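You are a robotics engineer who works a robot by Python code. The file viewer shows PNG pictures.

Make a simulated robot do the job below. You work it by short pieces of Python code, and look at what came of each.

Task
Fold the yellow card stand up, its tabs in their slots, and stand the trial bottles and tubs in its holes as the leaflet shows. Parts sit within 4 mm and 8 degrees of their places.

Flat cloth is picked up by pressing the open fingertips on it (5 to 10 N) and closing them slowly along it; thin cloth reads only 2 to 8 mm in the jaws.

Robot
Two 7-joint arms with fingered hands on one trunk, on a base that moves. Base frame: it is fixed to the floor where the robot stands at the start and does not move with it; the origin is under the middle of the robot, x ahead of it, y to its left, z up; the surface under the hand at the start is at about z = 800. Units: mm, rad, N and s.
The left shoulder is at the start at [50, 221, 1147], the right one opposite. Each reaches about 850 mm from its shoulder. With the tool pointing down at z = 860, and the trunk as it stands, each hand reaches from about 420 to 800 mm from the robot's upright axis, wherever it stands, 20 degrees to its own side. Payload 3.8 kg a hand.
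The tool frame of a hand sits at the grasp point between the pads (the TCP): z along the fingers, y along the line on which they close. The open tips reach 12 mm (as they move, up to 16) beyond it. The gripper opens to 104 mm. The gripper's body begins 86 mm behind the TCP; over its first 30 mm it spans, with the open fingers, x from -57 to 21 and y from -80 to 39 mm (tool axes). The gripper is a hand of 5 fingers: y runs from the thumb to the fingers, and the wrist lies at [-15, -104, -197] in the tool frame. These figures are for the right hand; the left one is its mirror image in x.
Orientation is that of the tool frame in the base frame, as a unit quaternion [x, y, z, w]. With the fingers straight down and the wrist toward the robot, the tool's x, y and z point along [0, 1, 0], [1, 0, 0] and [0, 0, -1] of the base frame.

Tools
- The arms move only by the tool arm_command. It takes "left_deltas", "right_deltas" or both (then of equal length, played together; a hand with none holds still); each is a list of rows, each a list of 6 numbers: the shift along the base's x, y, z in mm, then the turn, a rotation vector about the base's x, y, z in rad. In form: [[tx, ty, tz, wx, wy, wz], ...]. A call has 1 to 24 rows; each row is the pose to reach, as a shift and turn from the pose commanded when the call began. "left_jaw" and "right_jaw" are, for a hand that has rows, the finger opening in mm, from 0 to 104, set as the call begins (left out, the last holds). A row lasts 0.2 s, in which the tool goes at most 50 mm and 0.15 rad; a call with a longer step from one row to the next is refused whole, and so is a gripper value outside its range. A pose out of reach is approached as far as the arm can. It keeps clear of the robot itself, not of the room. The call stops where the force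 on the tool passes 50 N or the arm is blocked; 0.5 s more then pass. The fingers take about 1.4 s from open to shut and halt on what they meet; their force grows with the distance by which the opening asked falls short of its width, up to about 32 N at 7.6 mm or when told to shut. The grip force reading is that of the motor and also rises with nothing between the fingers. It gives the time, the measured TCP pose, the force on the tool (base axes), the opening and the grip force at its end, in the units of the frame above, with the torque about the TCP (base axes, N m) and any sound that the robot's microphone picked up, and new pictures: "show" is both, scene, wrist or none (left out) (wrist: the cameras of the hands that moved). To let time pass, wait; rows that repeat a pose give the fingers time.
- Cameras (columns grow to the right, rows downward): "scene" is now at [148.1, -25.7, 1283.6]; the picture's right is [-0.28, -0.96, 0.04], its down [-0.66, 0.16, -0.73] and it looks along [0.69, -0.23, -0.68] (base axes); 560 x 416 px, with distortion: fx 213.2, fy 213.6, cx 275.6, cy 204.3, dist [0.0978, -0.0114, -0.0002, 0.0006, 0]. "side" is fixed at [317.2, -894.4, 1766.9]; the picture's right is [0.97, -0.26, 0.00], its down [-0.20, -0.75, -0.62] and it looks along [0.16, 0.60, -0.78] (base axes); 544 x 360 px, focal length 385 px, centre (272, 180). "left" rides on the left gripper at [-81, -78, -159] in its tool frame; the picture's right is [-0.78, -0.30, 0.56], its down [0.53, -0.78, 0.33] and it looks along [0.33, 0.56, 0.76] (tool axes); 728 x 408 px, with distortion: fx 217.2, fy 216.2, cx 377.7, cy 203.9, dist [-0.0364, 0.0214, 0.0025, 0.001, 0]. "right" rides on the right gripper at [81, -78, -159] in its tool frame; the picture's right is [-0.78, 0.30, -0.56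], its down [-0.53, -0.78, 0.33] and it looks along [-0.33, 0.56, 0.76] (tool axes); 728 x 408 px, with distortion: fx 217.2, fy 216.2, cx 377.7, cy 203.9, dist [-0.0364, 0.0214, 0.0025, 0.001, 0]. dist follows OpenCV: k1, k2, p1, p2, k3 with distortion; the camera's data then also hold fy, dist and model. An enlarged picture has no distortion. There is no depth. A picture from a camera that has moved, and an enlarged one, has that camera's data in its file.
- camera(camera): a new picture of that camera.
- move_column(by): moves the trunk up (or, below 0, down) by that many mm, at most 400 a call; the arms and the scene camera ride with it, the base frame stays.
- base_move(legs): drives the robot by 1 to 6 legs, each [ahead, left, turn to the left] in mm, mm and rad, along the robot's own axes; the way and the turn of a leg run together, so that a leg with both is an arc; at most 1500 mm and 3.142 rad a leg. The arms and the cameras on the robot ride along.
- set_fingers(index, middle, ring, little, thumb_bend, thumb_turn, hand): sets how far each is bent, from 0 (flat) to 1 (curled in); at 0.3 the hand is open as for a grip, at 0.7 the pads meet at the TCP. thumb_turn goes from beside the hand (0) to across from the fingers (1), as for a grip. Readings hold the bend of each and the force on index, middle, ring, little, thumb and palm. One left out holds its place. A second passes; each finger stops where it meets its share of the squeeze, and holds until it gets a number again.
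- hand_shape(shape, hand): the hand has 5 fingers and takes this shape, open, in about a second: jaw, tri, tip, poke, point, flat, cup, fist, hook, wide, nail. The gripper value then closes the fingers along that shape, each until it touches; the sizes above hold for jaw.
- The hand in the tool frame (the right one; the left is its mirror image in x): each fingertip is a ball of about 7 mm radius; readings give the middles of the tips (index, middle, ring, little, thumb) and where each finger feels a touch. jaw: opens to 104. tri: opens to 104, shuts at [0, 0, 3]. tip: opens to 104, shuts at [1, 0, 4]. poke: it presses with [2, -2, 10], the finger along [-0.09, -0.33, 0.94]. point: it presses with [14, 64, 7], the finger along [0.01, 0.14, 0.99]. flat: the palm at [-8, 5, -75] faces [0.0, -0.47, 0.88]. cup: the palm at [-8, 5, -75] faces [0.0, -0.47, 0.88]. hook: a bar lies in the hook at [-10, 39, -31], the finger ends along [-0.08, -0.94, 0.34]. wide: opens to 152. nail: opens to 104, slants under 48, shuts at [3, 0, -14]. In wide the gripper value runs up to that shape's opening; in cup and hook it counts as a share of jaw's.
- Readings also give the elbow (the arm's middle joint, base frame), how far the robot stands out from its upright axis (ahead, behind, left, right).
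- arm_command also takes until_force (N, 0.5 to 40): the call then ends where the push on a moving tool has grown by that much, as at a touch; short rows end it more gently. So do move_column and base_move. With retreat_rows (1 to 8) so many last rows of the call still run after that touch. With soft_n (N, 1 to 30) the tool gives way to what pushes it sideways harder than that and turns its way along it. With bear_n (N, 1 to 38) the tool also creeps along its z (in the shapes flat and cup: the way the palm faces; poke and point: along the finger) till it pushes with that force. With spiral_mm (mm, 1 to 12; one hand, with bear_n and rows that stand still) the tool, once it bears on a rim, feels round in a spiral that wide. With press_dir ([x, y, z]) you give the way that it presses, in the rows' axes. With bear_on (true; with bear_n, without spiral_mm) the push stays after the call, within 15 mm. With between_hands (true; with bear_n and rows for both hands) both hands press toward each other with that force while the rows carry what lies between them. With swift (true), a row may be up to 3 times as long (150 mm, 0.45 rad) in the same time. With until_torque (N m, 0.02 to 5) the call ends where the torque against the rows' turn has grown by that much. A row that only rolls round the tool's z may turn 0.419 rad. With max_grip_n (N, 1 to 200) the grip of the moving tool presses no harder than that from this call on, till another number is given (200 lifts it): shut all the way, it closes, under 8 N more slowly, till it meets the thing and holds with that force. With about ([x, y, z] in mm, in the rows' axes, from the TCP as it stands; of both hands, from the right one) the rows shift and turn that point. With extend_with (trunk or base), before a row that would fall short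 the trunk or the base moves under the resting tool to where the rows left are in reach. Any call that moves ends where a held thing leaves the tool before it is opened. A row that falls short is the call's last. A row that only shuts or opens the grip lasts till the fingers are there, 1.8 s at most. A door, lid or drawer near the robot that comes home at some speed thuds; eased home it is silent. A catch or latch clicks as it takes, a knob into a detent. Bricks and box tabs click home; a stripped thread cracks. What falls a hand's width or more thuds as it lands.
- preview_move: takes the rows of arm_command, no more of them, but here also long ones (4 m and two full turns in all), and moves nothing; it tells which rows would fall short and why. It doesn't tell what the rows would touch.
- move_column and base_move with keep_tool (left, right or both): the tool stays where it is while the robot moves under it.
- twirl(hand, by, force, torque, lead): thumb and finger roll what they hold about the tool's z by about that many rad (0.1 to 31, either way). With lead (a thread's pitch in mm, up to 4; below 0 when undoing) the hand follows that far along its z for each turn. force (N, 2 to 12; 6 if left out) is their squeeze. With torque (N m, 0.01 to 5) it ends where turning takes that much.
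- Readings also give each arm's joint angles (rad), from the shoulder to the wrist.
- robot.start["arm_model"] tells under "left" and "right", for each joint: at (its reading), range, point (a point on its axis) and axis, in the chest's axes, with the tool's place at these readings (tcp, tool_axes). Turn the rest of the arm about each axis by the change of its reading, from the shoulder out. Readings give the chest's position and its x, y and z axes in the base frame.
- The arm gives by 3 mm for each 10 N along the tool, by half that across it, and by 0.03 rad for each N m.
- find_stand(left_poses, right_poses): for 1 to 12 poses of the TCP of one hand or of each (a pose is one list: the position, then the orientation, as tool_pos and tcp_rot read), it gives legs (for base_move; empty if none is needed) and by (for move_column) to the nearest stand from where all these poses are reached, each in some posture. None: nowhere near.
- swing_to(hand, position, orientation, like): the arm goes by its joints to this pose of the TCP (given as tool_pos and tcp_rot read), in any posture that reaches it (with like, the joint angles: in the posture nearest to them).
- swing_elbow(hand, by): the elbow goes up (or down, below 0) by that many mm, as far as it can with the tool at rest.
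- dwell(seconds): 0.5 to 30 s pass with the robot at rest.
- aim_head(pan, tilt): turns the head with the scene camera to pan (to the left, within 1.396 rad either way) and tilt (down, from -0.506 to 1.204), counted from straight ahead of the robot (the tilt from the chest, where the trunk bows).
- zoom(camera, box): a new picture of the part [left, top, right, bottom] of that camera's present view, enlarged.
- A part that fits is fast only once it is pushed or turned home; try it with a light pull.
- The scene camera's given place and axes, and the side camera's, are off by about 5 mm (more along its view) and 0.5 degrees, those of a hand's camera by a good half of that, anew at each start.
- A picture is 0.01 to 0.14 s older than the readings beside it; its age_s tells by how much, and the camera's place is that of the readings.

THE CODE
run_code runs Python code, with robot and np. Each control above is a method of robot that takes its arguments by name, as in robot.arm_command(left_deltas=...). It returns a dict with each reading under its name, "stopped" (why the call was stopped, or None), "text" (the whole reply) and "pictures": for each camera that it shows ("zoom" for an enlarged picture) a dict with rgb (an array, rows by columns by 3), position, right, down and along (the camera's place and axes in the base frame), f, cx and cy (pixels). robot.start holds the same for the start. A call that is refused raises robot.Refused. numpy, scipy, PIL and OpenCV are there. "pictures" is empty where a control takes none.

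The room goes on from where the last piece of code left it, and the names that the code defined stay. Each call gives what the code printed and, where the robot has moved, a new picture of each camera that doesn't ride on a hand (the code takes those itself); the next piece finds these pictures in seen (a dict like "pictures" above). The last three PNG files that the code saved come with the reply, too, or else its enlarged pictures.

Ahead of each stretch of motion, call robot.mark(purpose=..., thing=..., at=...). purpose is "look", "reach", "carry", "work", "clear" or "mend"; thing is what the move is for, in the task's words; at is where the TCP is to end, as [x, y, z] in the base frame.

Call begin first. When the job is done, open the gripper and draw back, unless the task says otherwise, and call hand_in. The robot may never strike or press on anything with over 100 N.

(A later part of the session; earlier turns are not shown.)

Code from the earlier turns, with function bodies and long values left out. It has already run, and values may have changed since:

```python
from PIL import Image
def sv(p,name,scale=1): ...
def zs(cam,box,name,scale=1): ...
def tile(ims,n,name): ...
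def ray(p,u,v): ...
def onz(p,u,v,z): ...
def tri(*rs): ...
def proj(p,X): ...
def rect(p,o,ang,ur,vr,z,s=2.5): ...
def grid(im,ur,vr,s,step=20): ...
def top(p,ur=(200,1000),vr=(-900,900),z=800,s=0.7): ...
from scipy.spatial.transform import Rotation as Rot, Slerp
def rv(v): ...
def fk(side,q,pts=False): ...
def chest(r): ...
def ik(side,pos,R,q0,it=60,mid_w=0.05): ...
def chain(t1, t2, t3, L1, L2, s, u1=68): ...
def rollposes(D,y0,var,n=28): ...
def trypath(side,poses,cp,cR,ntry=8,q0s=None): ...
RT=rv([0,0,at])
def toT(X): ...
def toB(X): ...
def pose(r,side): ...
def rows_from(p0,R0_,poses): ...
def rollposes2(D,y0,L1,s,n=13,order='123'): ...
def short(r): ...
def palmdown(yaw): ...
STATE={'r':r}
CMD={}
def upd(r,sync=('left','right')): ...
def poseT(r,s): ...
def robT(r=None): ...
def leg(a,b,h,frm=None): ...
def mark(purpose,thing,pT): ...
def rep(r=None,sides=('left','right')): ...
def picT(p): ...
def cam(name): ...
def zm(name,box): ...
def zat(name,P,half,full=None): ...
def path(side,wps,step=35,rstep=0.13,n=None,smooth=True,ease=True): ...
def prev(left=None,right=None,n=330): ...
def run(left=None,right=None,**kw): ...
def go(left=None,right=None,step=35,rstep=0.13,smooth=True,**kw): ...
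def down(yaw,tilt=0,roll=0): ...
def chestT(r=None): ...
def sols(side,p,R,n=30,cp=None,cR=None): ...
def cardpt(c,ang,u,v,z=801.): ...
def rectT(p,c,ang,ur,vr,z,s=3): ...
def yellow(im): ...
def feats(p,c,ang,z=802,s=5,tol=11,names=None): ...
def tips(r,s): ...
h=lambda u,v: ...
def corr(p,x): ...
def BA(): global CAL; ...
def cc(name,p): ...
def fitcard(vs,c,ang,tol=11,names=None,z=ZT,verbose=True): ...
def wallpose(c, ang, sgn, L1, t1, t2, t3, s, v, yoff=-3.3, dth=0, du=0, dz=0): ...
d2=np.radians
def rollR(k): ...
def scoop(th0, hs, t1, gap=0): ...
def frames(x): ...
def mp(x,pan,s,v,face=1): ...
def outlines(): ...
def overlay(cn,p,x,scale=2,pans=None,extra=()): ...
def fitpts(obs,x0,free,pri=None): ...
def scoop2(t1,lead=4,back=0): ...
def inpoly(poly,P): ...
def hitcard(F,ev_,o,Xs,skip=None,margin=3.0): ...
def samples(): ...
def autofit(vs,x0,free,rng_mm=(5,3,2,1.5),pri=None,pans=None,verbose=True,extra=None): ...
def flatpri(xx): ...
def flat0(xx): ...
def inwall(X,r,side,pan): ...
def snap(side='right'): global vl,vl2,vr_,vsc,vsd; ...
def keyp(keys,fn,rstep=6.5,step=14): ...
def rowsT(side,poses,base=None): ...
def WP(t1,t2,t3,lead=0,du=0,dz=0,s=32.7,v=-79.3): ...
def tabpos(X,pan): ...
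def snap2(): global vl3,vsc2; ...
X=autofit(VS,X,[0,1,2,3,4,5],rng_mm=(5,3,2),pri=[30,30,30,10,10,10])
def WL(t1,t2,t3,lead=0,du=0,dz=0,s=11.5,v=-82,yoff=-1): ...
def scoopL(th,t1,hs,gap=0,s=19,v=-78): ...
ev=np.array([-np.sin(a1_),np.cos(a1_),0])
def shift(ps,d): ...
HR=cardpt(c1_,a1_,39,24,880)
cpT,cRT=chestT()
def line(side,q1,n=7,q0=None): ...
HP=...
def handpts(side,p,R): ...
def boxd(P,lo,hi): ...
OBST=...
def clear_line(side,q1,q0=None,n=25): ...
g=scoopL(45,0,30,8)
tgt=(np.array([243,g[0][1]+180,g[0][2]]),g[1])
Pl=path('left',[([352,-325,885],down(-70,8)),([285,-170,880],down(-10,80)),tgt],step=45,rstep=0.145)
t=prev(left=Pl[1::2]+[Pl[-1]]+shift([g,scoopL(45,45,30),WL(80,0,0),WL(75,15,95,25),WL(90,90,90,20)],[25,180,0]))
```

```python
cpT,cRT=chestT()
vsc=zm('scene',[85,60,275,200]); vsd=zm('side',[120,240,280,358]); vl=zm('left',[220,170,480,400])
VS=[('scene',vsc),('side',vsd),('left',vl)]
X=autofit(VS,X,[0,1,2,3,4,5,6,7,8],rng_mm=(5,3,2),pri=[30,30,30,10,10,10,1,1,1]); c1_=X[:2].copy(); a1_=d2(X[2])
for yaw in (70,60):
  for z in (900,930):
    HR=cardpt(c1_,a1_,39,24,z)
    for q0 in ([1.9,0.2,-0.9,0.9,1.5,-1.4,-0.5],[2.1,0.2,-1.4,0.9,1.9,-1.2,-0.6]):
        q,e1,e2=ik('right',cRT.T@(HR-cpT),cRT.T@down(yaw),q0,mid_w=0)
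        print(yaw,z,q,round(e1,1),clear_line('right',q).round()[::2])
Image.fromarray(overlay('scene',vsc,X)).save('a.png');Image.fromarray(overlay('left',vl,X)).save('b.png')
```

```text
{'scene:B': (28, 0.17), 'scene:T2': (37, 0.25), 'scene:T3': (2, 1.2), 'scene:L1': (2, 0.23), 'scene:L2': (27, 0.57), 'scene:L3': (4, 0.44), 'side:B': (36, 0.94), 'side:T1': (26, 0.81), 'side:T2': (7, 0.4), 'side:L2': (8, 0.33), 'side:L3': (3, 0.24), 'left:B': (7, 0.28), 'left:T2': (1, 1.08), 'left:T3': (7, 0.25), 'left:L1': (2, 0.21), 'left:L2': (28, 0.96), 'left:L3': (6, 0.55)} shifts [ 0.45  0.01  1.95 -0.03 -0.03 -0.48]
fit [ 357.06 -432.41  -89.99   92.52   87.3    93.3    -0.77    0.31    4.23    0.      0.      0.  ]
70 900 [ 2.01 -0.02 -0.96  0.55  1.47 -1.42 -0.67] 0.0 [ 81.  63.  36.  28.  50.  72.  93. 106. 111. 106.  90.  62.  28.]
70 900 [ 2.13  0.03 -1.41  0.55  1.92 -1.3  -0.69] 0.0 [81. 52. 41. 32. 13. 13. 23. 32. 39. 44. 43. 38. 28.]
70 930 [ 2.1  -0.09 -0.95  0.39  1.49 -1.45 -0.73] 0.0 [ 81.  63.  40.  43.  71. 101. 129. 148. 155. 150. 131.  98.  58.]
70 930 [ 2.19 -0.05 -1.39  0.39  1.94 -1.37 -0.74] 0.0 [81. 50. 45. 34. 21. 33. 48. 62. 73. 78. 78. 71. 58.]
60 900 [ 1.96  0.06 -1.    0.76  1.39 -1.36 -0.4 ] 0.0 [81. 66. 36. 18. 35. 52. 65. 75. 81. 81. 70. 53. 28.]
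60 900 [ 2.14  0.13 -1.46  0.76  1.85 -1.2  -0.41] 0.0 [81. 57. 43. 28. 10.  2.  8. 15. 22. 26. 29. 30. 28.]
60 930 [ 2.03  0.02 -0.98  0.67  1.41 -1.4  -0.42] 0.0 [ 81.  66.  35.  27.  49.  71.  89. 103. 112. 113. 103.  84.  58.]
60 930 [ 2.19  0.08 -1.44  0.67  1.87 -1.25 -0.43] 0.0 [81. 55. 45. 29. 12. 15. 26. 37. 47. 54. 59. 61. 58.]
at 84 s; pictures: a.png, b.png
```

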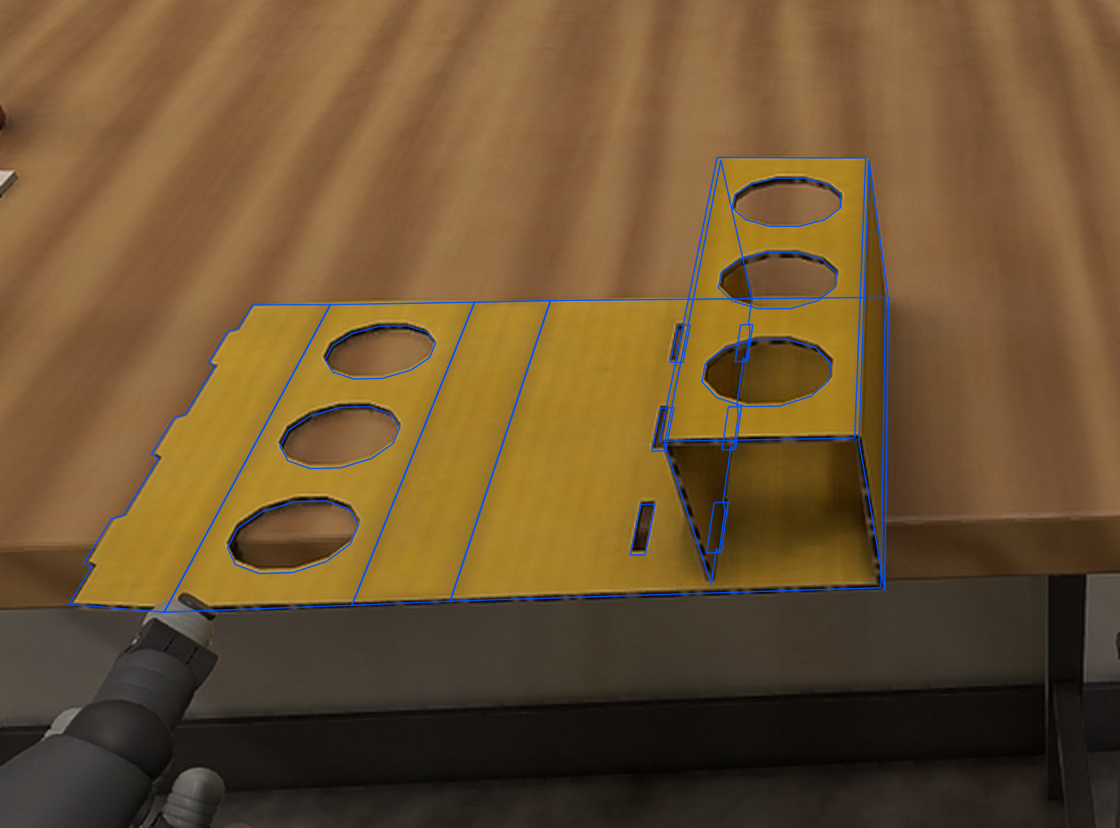

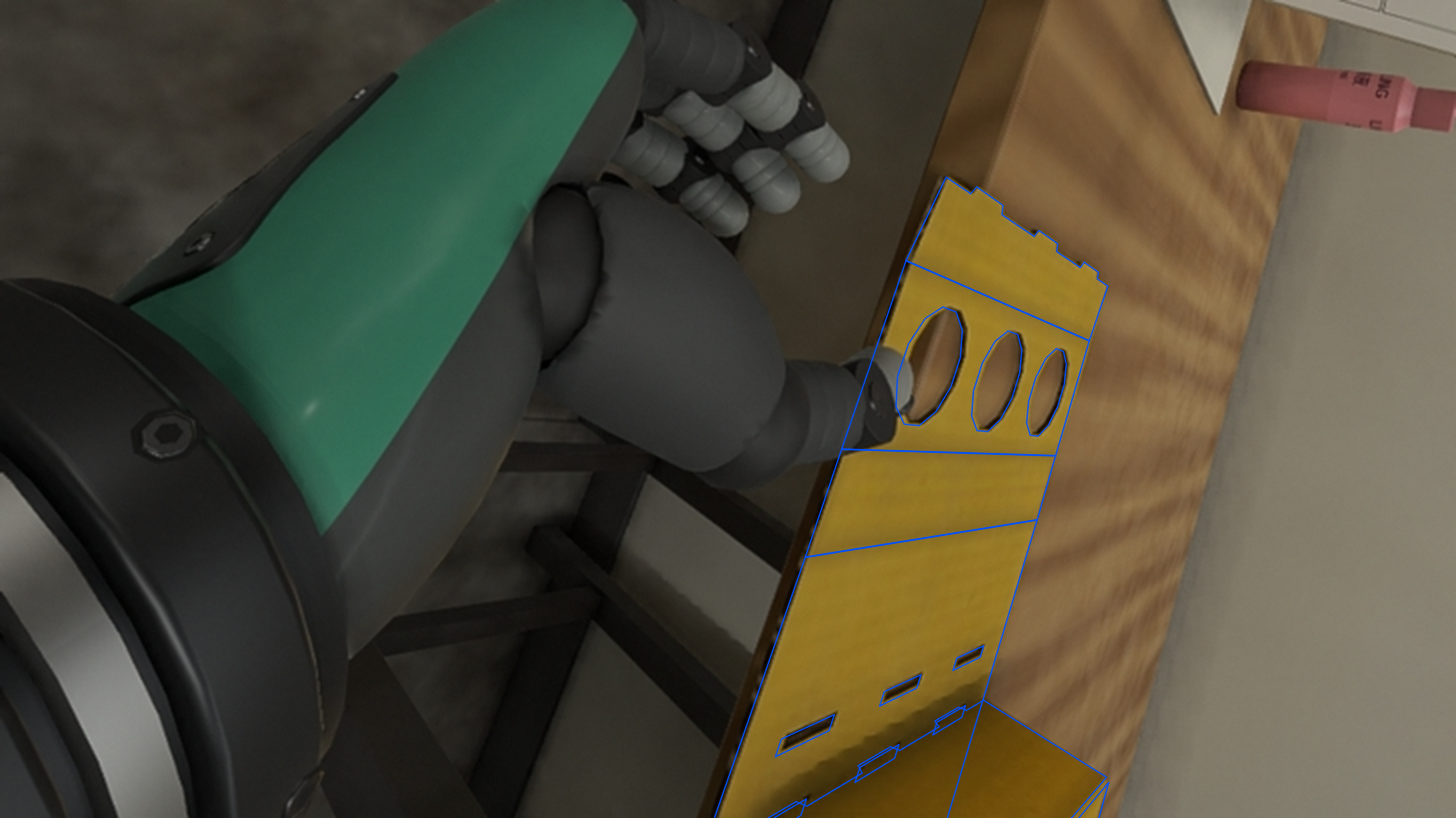

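```python
HR=cardpt(c1_,a1_,39,18,932); Rh=down(65)
q,e1,e2=ik('right',cRT.T@(HR-cpT),cRT.T@Rh,[1.9,0.2,-0.85,0.9,1.4,-1.4,-0.5],mid_w=0); print(q,clear_line('right',q).round())
def swing(side,p,R,like=None):
    kw=dict(hand=side,position=[float(x) for x in toB(p)],orientation=[float(x) for x in Rot.from_matrix(RT@R).as_quat()])
    if like is not None: kw['like']=[float(x) for x in like]
    r=robot.swing_to(**kw); STATE['r']=r; CMD[side]=poseT(r,side); return r
mark('reach','tall tier, to hold the stand down',cardpt(c1_,a1_,39,24,871))
r=swing('right',HR,Rh,q); rep(r); print(r['right_fingertips'])
vr_=zm('right',[200,120,520,400]); vsc=zm('scene',[85,60,275,200]); vl=zm('left',[220,170,480,400])
VS=[('scene',vsc),('right',vr_),('left',vl)]
X=autofit(VS,X,[0,1,2,3,4,5,6,7,8],rng_mm=(5,3,2),pri=[30,30,30,10,10,10,0.5,0.5,1]); c1_=X[:2].copy(); a1_=d2(X[2])
Image.fromarray(overlay('right',vr_,X)).save('a.png')
```

```text
[ 2.02  0.   -0.9   0.64  1.38 -1.45 -0.52] [ 81.  71.  68.  51.  33.  26.  34.  46.  58.  70.  82.  94. 105. 113. 120. 125. 128. 129. 128. 123. 115. 104.  91.  77.  60.]
t 88.2 stopped None robT [-334.07 -515.78    0.01] chest [-402.8, -412.1, 980.3] [ 0.89 -0.28 -0.37]
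  left pT [ 221.08 -287.56  806.9 ] z [1.   0.01 0.  ] y [-0.01  0.71 -0.71] F [0.1  0.03 0.3 ] M [0.03 0.01 0.03] w 45.5 g 0.2 ff [0.1, 0.1, 0.0, 0.0, 0.0, 0.1] 
    q [0.278, 0.059, -0.323, 2.424, -0.719, -1.401, 2.843] elbow [-223.73 -286.14  675.4 ]
  right pT [ 375.81 -471.55  931.2 ] z [-0.  0. -1.] y [0.43 0.9  0.  ] F [-0.76  0.39 -0.2 ] M [-0.01  0.01  0.02] w 22.7 g 0.1 ff [0.0, 0.0, 0.0, 0.1, 0.0, 0.0] 
    q [2.021, -0.005, -0.887, 0.635, 1.367, -1.457, -0.524] elbow [  72.33 -707.69 1003.3 ]
[[6.5, 17.4, 4.4], [-10.9, 17.8, 4.4], [-28.3, 19.7, -0.2], [-41.6, 19.8, -12.2], [0.3, -19.3, 2.4]]
{'scene:B': (32, 0.41), 'scene:T2': (33, 0.29), 'scene:T3': (2, 1.11), 'scene:L1': (3, 0.22), 'scene:L2': (25, 0.72), 'scene:L3': (3, 0.34), 'right:B': (21, 0.2), 'right:T2': (6, 0.64), 'right:T3': (2, 0.56), 'right:L2': (15, 0.82), 'right:L3': (1, 0.46), 'left:B': (8, 0.48), 'left:T3': (8, 0.36), 'left:L1': (1, 0.4), 'left:L2': (29, 0.86), 'left:L3': (7, 0.78)} shifts [ 0.72  0.15  0.68 -0.09  0.05 -0.61]
fit [ 356.89 -432.48  -90.07   92.11   86.92   93.79   -0.66    0.18    5.09    0.      0.      0.  ]
at 88 s; pictures: scene, side, a.png
```

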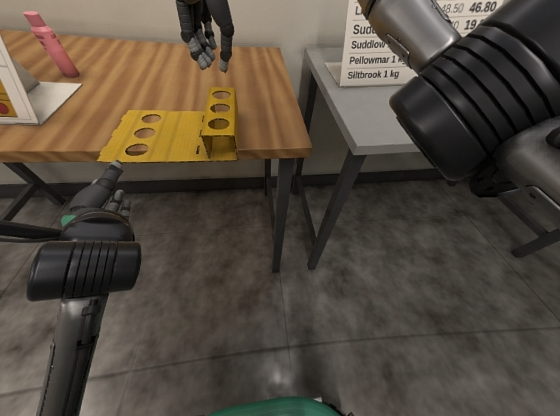

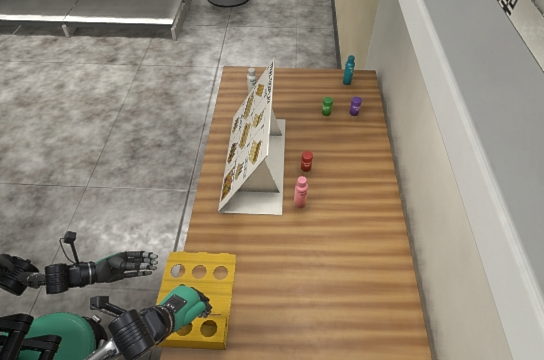

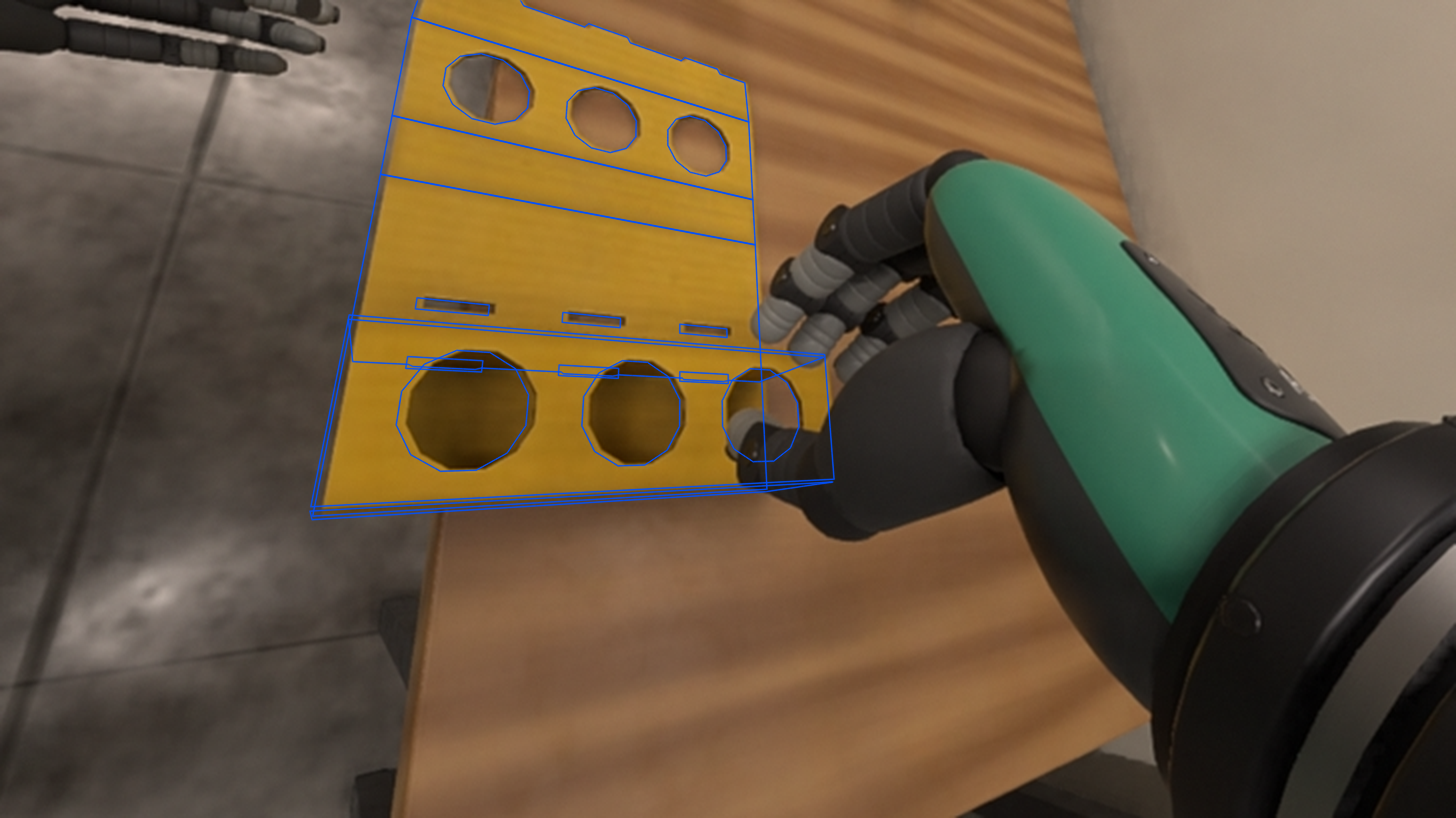

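```python
Rh=down(65)@rv([d2(3),0,0])@rv([0,d2(-3),0])
tp=np.array(r['right_fingertips'])@Rh.T; print(tp)
HR=cardpt(c1_,a1_,37.5,26,877)
ev=np.array([-np.sin(a1_),np.cos(a1_),0])
g=scoopL(45,0,30,8); print(g[0])
Pr=path('right',[(HR,Rh)],step=16); Pl=path('left',[(g[0]-30*ev,g[1])],n=len(Pr))
t=prev(left=Pl,right=Pr); print(t)
if t=='ok':
    mark('reach','tall tier, to hold the stand down',HR-[0,0,6])
    r=run(left=Pl,right=Pr); rep(r)
    mark('work','tall tier, to hold the stand down',HR-[0,0,6])
    r=run(right=[CMD['right']]*5,bear_n=15,bear_on=True); rep(r,['right']); print(tips(r,'right'),r.get('right_touch'))
    vr_=zm('right',[200,120,520,400]); vsc=zm('scene',[85,60,275,200]); vl=zm('left',[220,170,480,400])
    VS=[('scene',vsc),('right',vr_),('left',vl)]
    X=autofit(VS,X,[0,1,2,3,4,5,6,7,8],rng_mm=(5,3,2),pri=[30,30,30,10,10,10,0.5,0.5,1]); 
    Image.fromarray(overlay('right',vr_,X)).save('a.png');Image.fromarray(overlay('scene',vsc,X)).save('b.png');Image.fromarray(overlay('left',vl,X)).save('c.png')
```

```text
[[  1.56  18.17  -5.64]
 [ 17.5   11.23  -4.75]
 [ 33.96   5.97   0.65]
 [ 45.75   1.31  13.3 ]
 [ -8.36 -17.51  -1.4 ]]
[ 274.76 -284.64  802.77]
ok
t 89.4 stopped None robT [-334.07 -515.78    0.01] chest [-402.9, -412.1, 980.3] [ 0.89 -0.28 -0.37]
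  left pT [ 247.39 -283.11  803.8 ] z [ 1. -0. -0.] y [ 0.    0.7  -0.71] F [ 0.32 -0.    0.2 ] M [ 0.03  0.01 -0.02] w 45.5 g 0.1 ff [0.0, 0.0, 0.0, 0.0, 0.0, 0.0] 
    q [0.34, 0.047, -0.279, 2.351, -0.663, -1.374, 2.817] elbow [-205.96 -290.35  672.8 ]
  right pT [ 380.63 -469.88  878.7 ] z [ 0.02 -0.07 -1.  ] y [ 0.42  0.91 -0.06] F [ 0.48  0.79 -0.8 ] M [0.02 0.01 0.  ] w 22.7 g 0.1 ff [0.0, 0.1, 0.0, 0.0, 0.0, 0.1] 
    q [1.927, 0.005, -0.935, 0.712, 1.299, -1.41, -0.525] elbow [  74.69 -712.7   975.9 ]
  off right [-2.65  1.15 -5.3 ] 0.014696200092947656
t 90.6 stopped None robT [-334.1  -515.68    0.01] chest [-403.9, -411.0, 980.9] [ 0.89 -0.28 -0.37]
  right pT [ 380.19 -468.86  871.7 ] z [ 0.03 -0.06 -1.  ] y [ 0.42  0.91 -0.04] F [ 3.62  1.49 14.7 ] M [ 0.3  -0.03 -0.07] w 23.0 g 0.2 ff [14.9, 0.0, 0.0, 0.1, 0.0, 0.0] 
    q [1.901, 0.017, -0.93, 0.738, 1.292, -1.389, -0.522] elbow [  74.26 -715.26  968.4 ]
[[ 381.85 -450.79  867.1 ]
 [ 397.63 -457.44  867.17]
 [ 414.1  -462.64  872.59]
 [ 425.86 -467.35  885.25]
 [ 371.98 -486.42  870.06]] [[8.6, 16.7, 11.7], None, None, None, None]
{'scene:B': (28, 0.2), 'scene:T2': (8, 0.23), 'scene:T3': (1, 0.38), 'scene:L2': (14, 0.78), 'scene:L3': (4, 0.69), 'right:B': (3, 0.27), 'right:T2': (10, 0.09), 'right:L1': (1, 0.26), 'right:L2': (11, 0.34), 'right:L3': (2, 0.71), 'left:B': (7, 0.16), 'left:T3': (6, 0.14), 'left:L1': (3, 0.78), 'left:L2': (24, 0.85), 'left:L3': (3, 0.92)} shifts [ 0.97  1.21  0.66  0.03 -0.11 -0.94]
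fit [ 359.84 -432.58  -89.93   92.58   86.51   93.29   -0.45    0.21    5.31    0.      0.      0.  ]
at 91 s; pictures: scene, side, a.png, b.png, c.png
```

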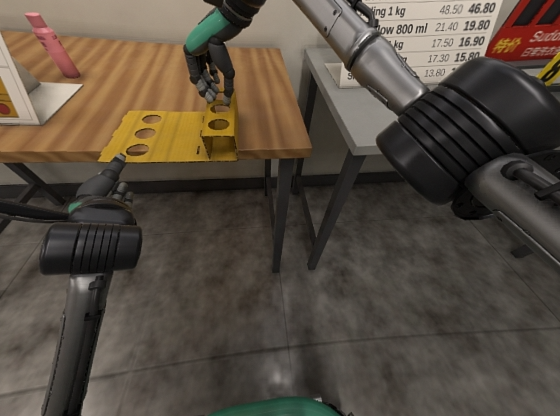

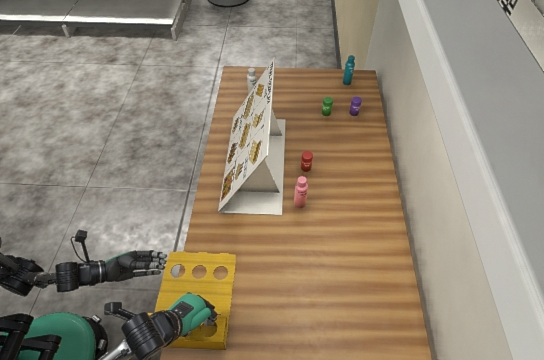

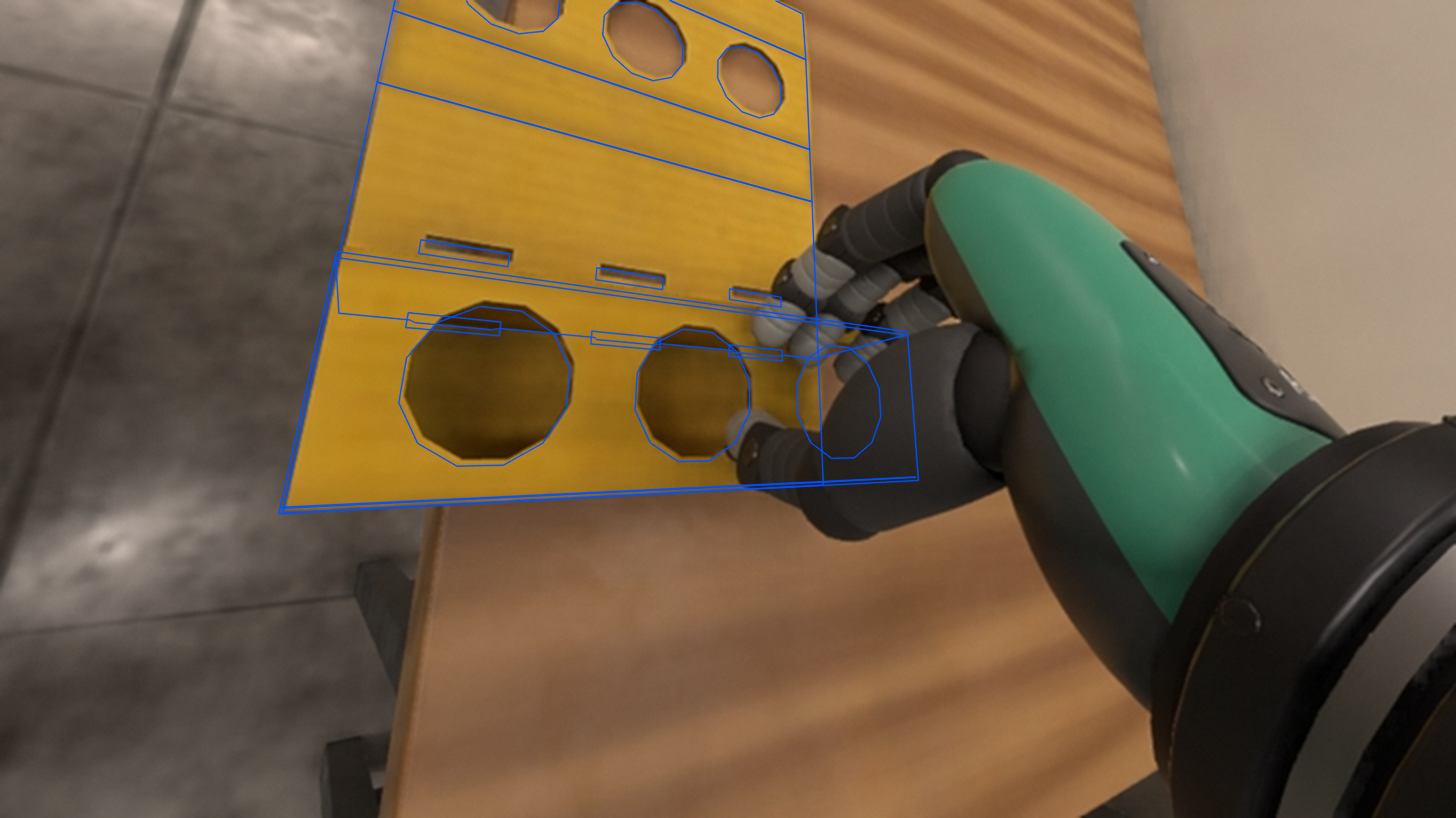

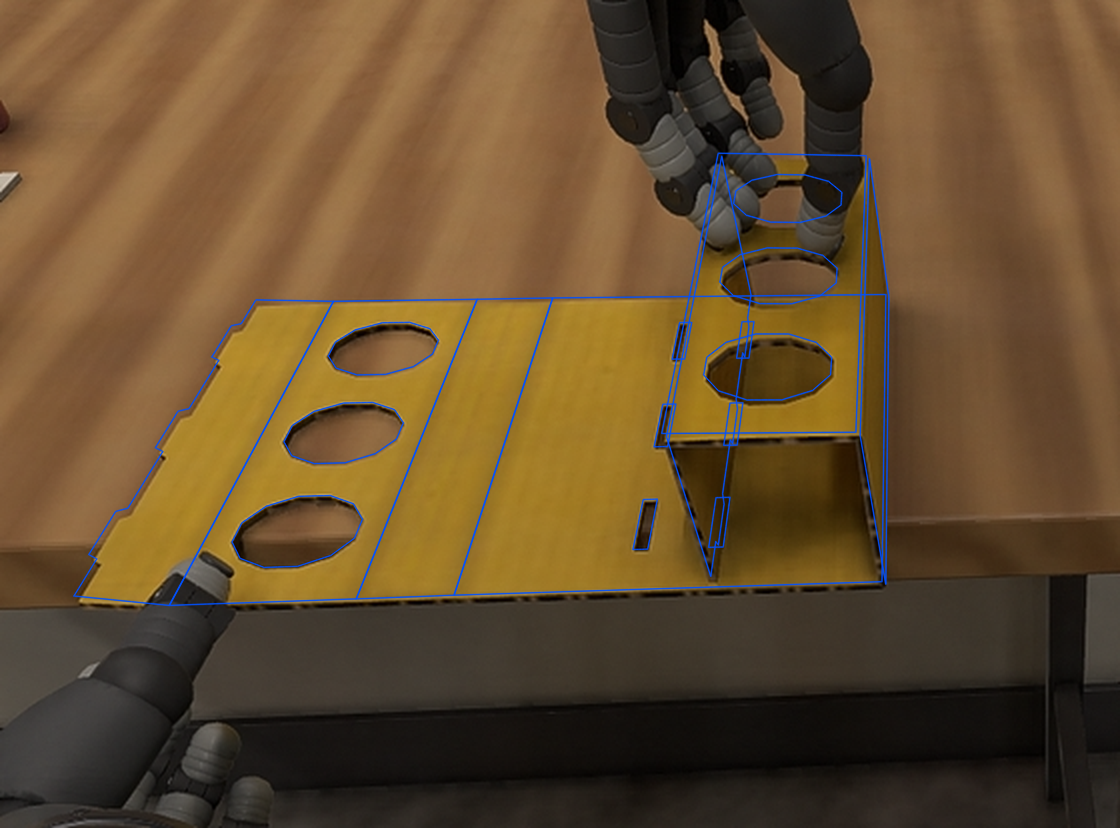

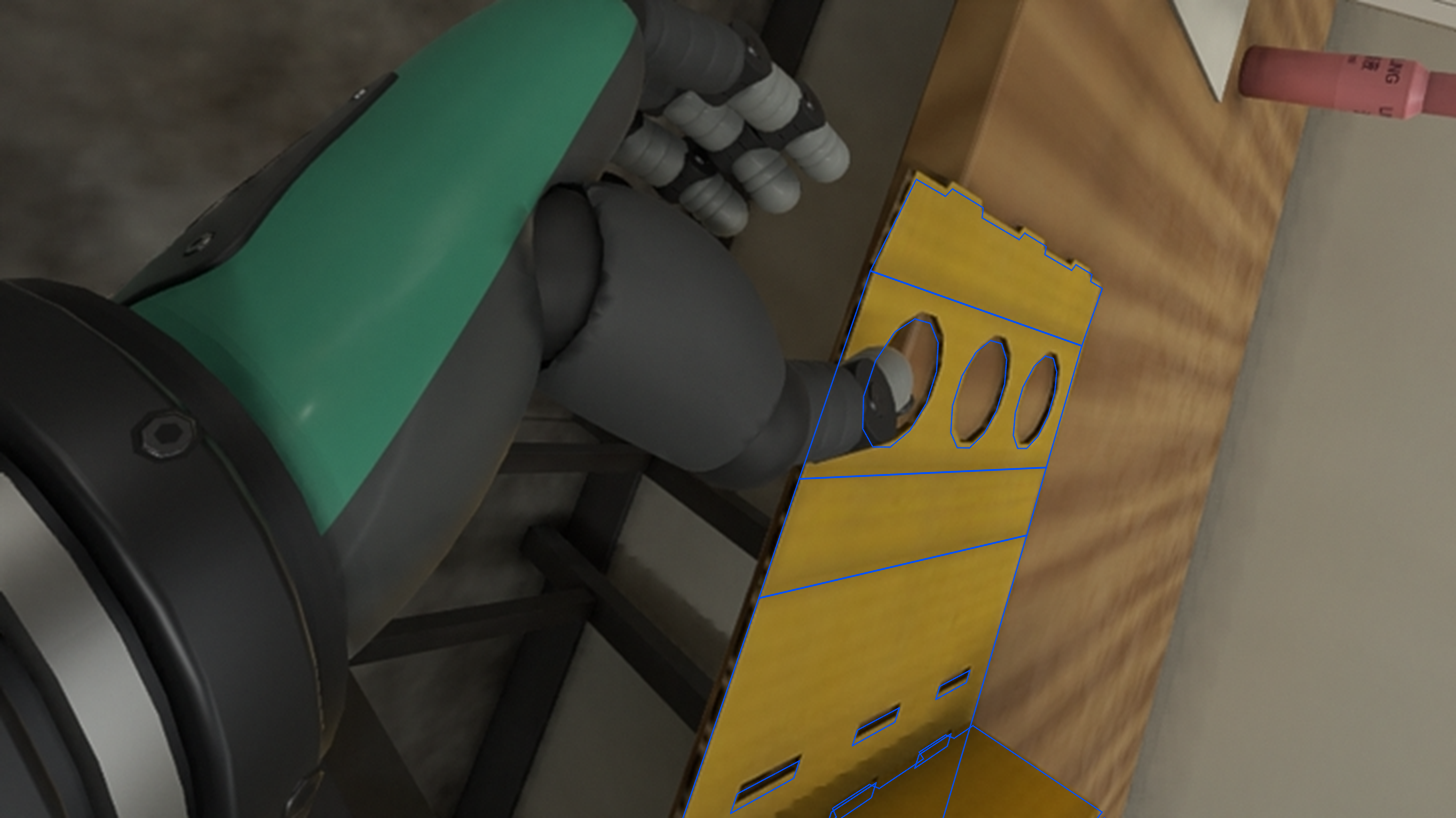

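```python
c1_=np.array([358.5,-432.4]); a1_=d2(-89.95); ev=np.array([-np.sin(a1_),np.cos(a1_),0])
for th in (0,8,15,25):
    G=WL(0,0,3,lead=th,s=11.5,v=-82,yoff=-1)
    seq=[(G[0]-28*ev,G[1]),G,WL(20,3,3,lead=th/2),WL(45,3,3),WL(80,3,3),WL(80,10,50,30),WL(75,15,95,25),WL(80,50,100,20),WL(90,75,100,15),WL(90,90,90,25),WL(90,90,90,40)]
    print(th,G[0],prev(left=seq,n=200))
```

```text
0 [ 276.36 -266.74  801.7 ] left hand would fall short: row 1, 2 (row 1: the arm would meet the robot's body; short by 3.0 mm and 0.122 rad; another posture of the arm reaches the last pose; with extend_with the robot looks for 
8 [ 276.36 -266.74  801.7 ] ok
15 [ 276.36 -266.74  801.7 ] ok
25 [ 276.36 -266.74  801.7 ] ok
at 91 s; pictures: scene, side
```

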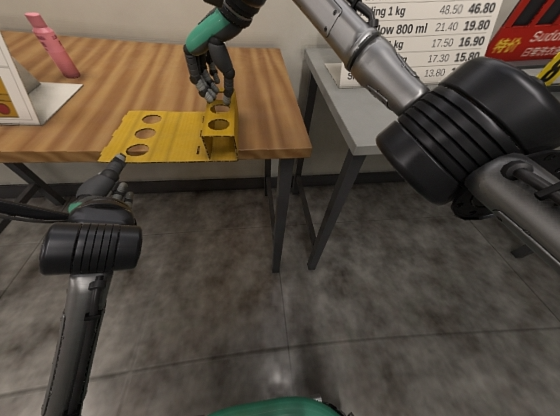

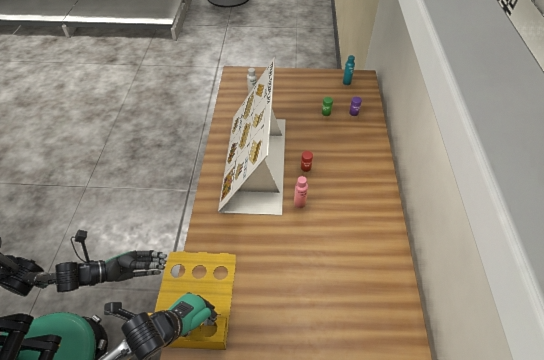

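```python
G=WL(0,0,3,lead=11,s=12.0,v=-84.5,yoff=-1); print(G[0])
P=path('left',[(G[0]-33*ev,G[1])],rstep=0.12)
t=prev(left=P+[G]); print(t)
if t=='ok':
    mark('reach','low flap of the card',G[0])
    r=run(left=P,left_jaw=36); rep(r,['left'])
    r=robot.set_fingers(hand='left',middle=0.92,ring=0.92,little=0.92); STATE['r']=r; rep(r); print(r['left_fingertips'],r['left_bend'])
    vl=zm('left',[220,150,480,380]); vsc=zm('scene',[40,100,200,260]); vr_=zm('right',[180,40,400,240])
    sv(vl,'a.png',2); sv(vr_,'b.png',2); sv(zm('side',[90,220,250,330]),'c.png',2)
```

```text
[ 273.85 -266.24  801.73]
ok
t 92.9 stopped None robT [-334.07 -515.78    0.01] chest [-404.3, -411.1, 981.4] [ 0.89 -0.28 -0.37]
  left pT [ 240.41 -265.5   801.7 ] z [1. 0. 0.] y [ 0.    0.24 -0.97] F [ 0.28 -0.54  0.2 ] M [-0.01  0.01  0.01] w 34.7 g 0.1 ff [0.1, 0.0, 0.1, 0.0, 0.0, 0.0] 
    q [0.367, -0.023, -0.044, 2.424, -0.188, -1.468, 2.964] elbow [-199.14 -301.29  672.6 ]
t 94.2 stopped None robT [-334.07 -515.78    0.01] chest [-404.3, -411.1, 981.3] [ 0.89 -0.28 -0.37]
  left pT [ 240.35 -265.63  801.8 ] z [1. 0. 0.] y [ 0.    0.24 -0.97] F [-0.32 -0.31 -0.7 ] M [ 0.03 -0.   -0.01] w 36.2 g 0.2 ff [0.0, 0.0, 0.0, 0.0, 0.0, 0.1] 
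    q [0.367, -0.023, -0.044, 2.424, -0.188, -1.47, 2.964] elbow [-199.14 -301.29  672.6 ]
  right pT [ 381.2  -469.37  871.2 ] z [ 0.03 -0.06 -1.  ] y [ 0.42  0.91 -0.04] F [ 2.4 -0.9 14.6] M [ 0.27 -0.04 -0.05] w 23.3 g 0.1 ff [14.6, 0.0, 0.0, 0.1, 0.1, 0.1] 
    q [1.899, 0.021, -0.93, 0.744, 1.292, -1.389, -0.522] elbow [  77.8  -715.79  968.3 ]
[[-6.6, 25.3, 3.3], [9.8, -16.8, -26.9], [23.2, -20.8, -29.0], [33.9, -14.4, -29.7], [-0.2, -26.5, 3.2]] [0.57, 0.85, 0.84, 0.82, 0.58, 1.0]
at 94 s; pictures: scene, side, a.png, b.png, c.png
```

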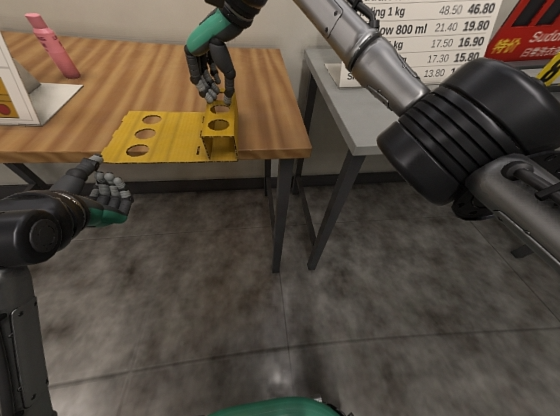

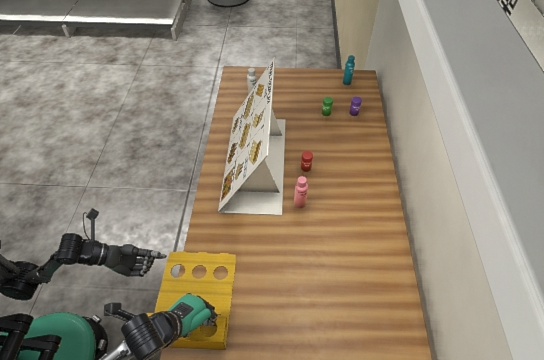

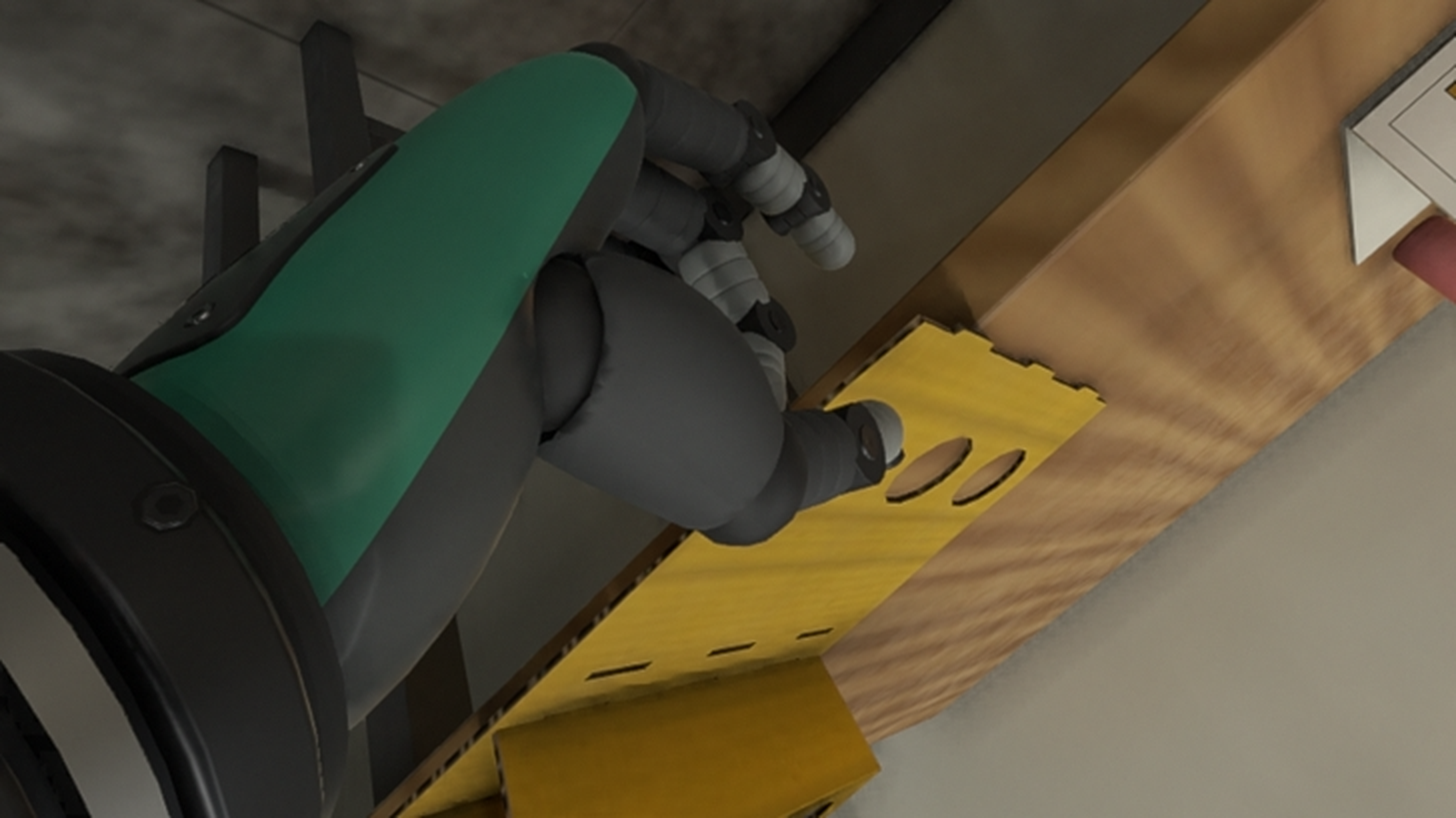

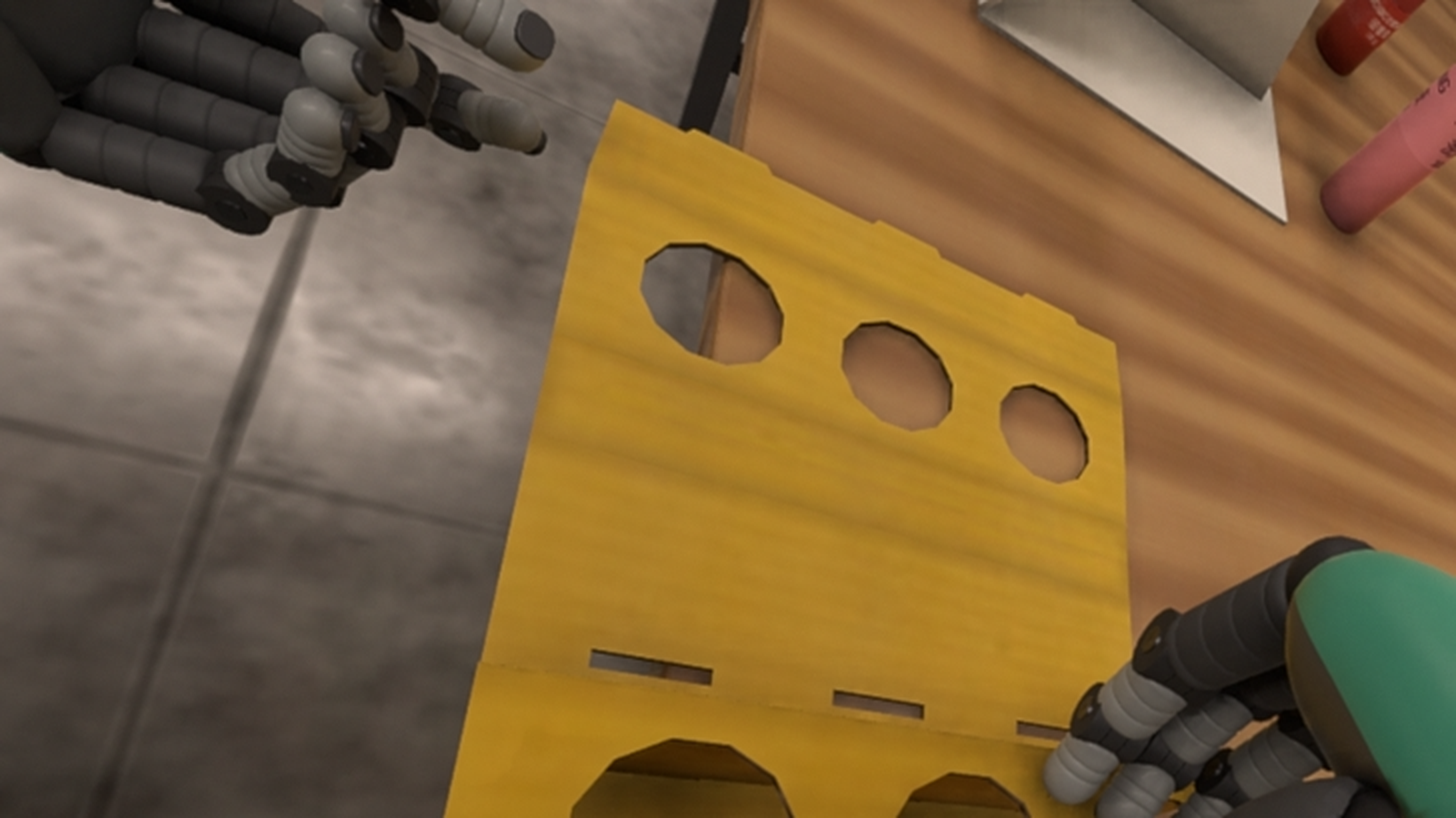

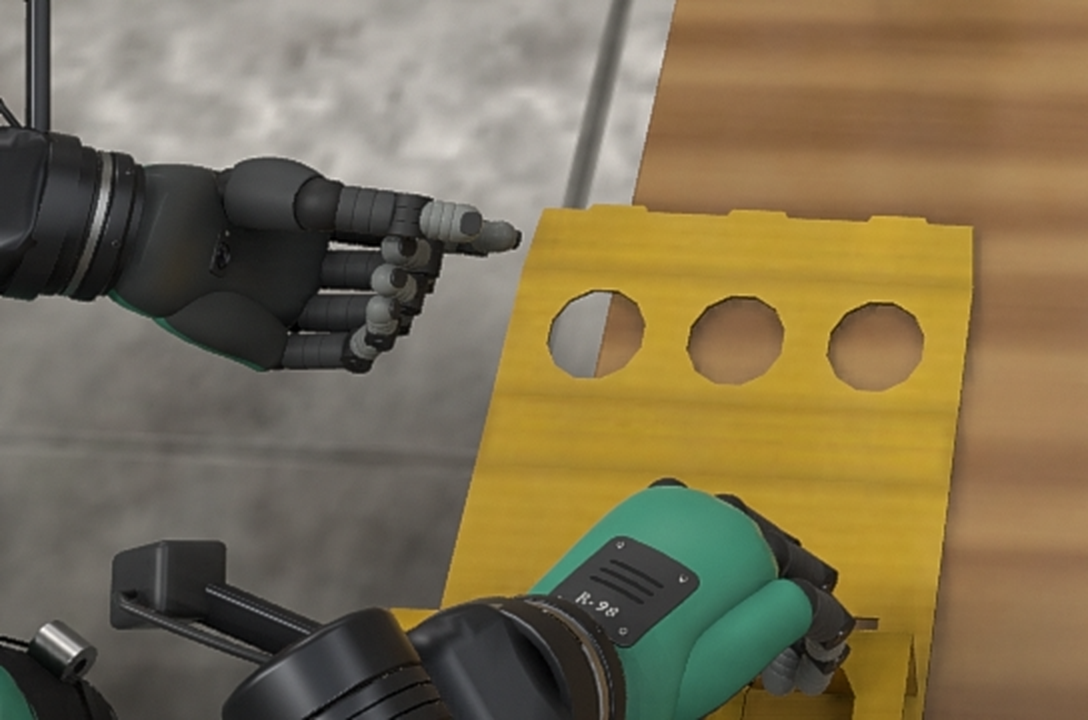

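```python
vsd=zm('side',[90,220,250,330]); TL=tips(r,'left'); print(TL)
qs=cc('side',vsd); qr=cc('right',vr_); ql=cc('left',vl)
for nm,a,b,c in (('corner',(543,209),(617,101),(921,317)),('crease',(523,272),(590,166),None),('thumb',(464,221),(524,40),None),('index',(505,238),(518,128),None),('farcorner',(973,226),(1115,344),(1105,402))):
    rs=[ray(qs,*h(*a)),ray(qr,*h(*b))]
    print(nm,*tri(*rs), tri(*rs,ray(ql,*h(*c))) if c else '', 'at z:',onz(qs,*h(*a),803.3),onz(qr,*h(*b),803.3),onz(ql,*h(*c),803.3) if c else '')
for q,nm in ((qs,'side'),(qr,'right'),(ql,'left')): print(nm,(proj(q,TL[[0,4]])+.25)*2)
Xf=X.copy();Xf[:3]=[*c1_,np.degrees(a1_)];Xf[6:9]=0; print('model corner',mp(Xf,'L3',28,-92),mp(Xf,'L3',0,-95))
```

```text
[[ 243.75 -253.08  778.88]
 [ 213.39 -279.24  815.58]
 [ 211.3  -293.22  816.2 ]
 [ 210.66 -302.04  807.39]
 [ 243.43 -271.87  827.57]]
corner [ 267.96 -251.74  806.27] [np.float64(0.17692923231102578), np.float64(0.17692923231103413)] (array([ 267.38, -249.5 ,  803.22]), [np.float64(0.7663343523666534), np.float64(0.9310987724322441), np.float64(0.3956189052765238)]) at z: [ 267.17 -250.32  803.3 ] [ 267.85 -248.41  803.3 ] [ 266.4  -249.19  803.3 ]
crease [ 265.74 -281.56  808.4 ] [np.float64(1.2328645105966478), np.float64(1.2328645105966654)]  at z: [ 265.17 -279.96  803.3 ] [ 264.81 -275.55  803.3 ] 
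thumb [ 245.71 -272.6   831.23] [np.float64(0.9916059595021223), np.float64(0.9916059595020484)]  at z: [ 234.83 -257.69  803.3 ] [ 243.79 -242.98  803.3 ] 
index [ 246.07 -253.17  781.37] [np.float64(0.6954274137399884), np.float64(0.695427413739888)]  at z: [ 254.06 -264.72  803.3 ] [ 247.34 -273.55  803.3 ] 
farcorner [ 451.46 -249.03  803.6 ] [np.float64(0.06105185349850899), np.float64(0.06105185349853128)] (array([ 451.28, -249.49,  803.51]), [np.float64(0.44539167988377004), np.float64(0.43216628526098394), np.float64(0.833740565125367)]) at z: [ 451.45 -248.94  803.3 ] [ 451.7  -248.64  803.3 ] [ 450.05 -250.02  803.3 ]
side [[499.8  239.19]
 [462.99 224.71]]
right [[509.92 132.48]
 [508.93  40.31]]
left [[821.82 243.59]
 [864.94 437.38]]
model corner [ 266.34 -250.28  803.25] [ 263.37 -278.28  803.25]
at 94 s; pictures: 449_zoom.png
```

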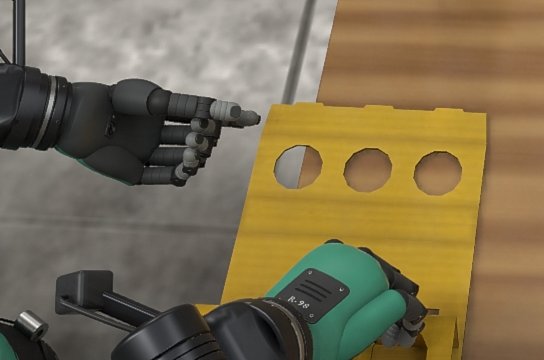

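```python
c1_=np.array([358.6,-431.9])
G=WL(0,0,3,lead=11,s=12.0,v=-84,yoff=-0.5)
P=path('left',[G],step=14)
mark('reach','low flap of the card',G[0])
r=run(left=P); rep(r,['left']); print(r['left_fingertips'],r['left_bend'])
r=robot.set_fingers(hand='left',index=0.78,thumb_bend=0.78,middle=1.0,ring=1.0,little=1.0); STATE['r']=r; rep(r); print(r['left_fingertips'],r['left_bend'],r.get('left_touch'))
vl=zm('left',[220,150,480,380]); vr_=zm('right',[180,40,400,240]); vsd=zm('side',[90,220,250,330])
sv(vl,'a.png',2); sv(vr_,'b.png',2); sv(vsd,'c.png',2)
```

```text
t 95.4 stopped None robT [-334.1  -515.68    0.01] chest [-404.3, -411.1, 981.3] [ 0.89 -0.28 -0.37]
  left pT [ 275.2  -264.82  803.2 ] z [1. 0. 0.] y [ 0.    0.24 -0.97] F [-0.57  0.45  0.3 ] M [-0.01 -0.01 -0.01] w 36.4 g 0.0 ff [0.1, 0.0, 0.0, 0.0, 0.0, 0.0] 
    q [0.473, -0.024, -0.04, 2.304, -0.187, -1.456, 2.969] elbow [-168.74 -302.97  676.6 ]
[[-6.6, 25.3, 3.3], [9.3, -13.4, -43.9], [23.1, -16.2, -49.2], [34.2, -15.6, -47.3], [0.1, -27.1, 2.9]] [0.57, 0.92, 0.92, 0.89, 0.57, 1.0]
t 96.7 stopped None robT [-334.07 -515.78    0.01] chest [-405.8, -411.4, 981.0] [ 0.89 -0.28 -0.37]
  left pT [ 275.15 -268.2   804.3 ] z [ 1.   -0.    0.01] y [ 0.01  0.24 -0.97] F [ 1.15 -2.89  4.4 ] M [-0.09  0.01 -0.04] w 0.0 g 18.7 ff [16.2, 0.0, 0.0, 0.0, 21.7, 0.0] 
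    q [0.478, -0.026, -0.044, 2.304, -0.185, -1.457, 2.969] elbow [-164.09 -303.99  678.7 ]
  right pT [ 380.92 -468.84  871.1 ] z [ 0.03 -0.06 -1.  ] y [ 0.42  0.91 -0.04] F [ 1.65  0.11 13.2 ] M [ 0.31 -0.04 -0.01] w 24.3 g 0.1 ff [13.1, 0.0, 0.1, 0.0, 0.0, 0.0] 
    q [1.897, 0.021, -0.93, 0.744, 1.292, -1.389, -0.52] elbow [  75.93 -715.87  966.1 ]
[[-8.0, 11.1, 1.0], [10.8, -7.0, -58.3], [24.9, -10.1, -62.7], [35.6, -9.2, -66.9], [-4.2, -1.9, 1.1]] [0.7, 1.0, 1.0, 1.0, 0.71, 1.0] [[-9.1, 7.0, 1.6], None, None, None, [-2.7, 1.4, 1.7]]
at 97 s; pictures: scene, side, a.png, b.png, c.png
```

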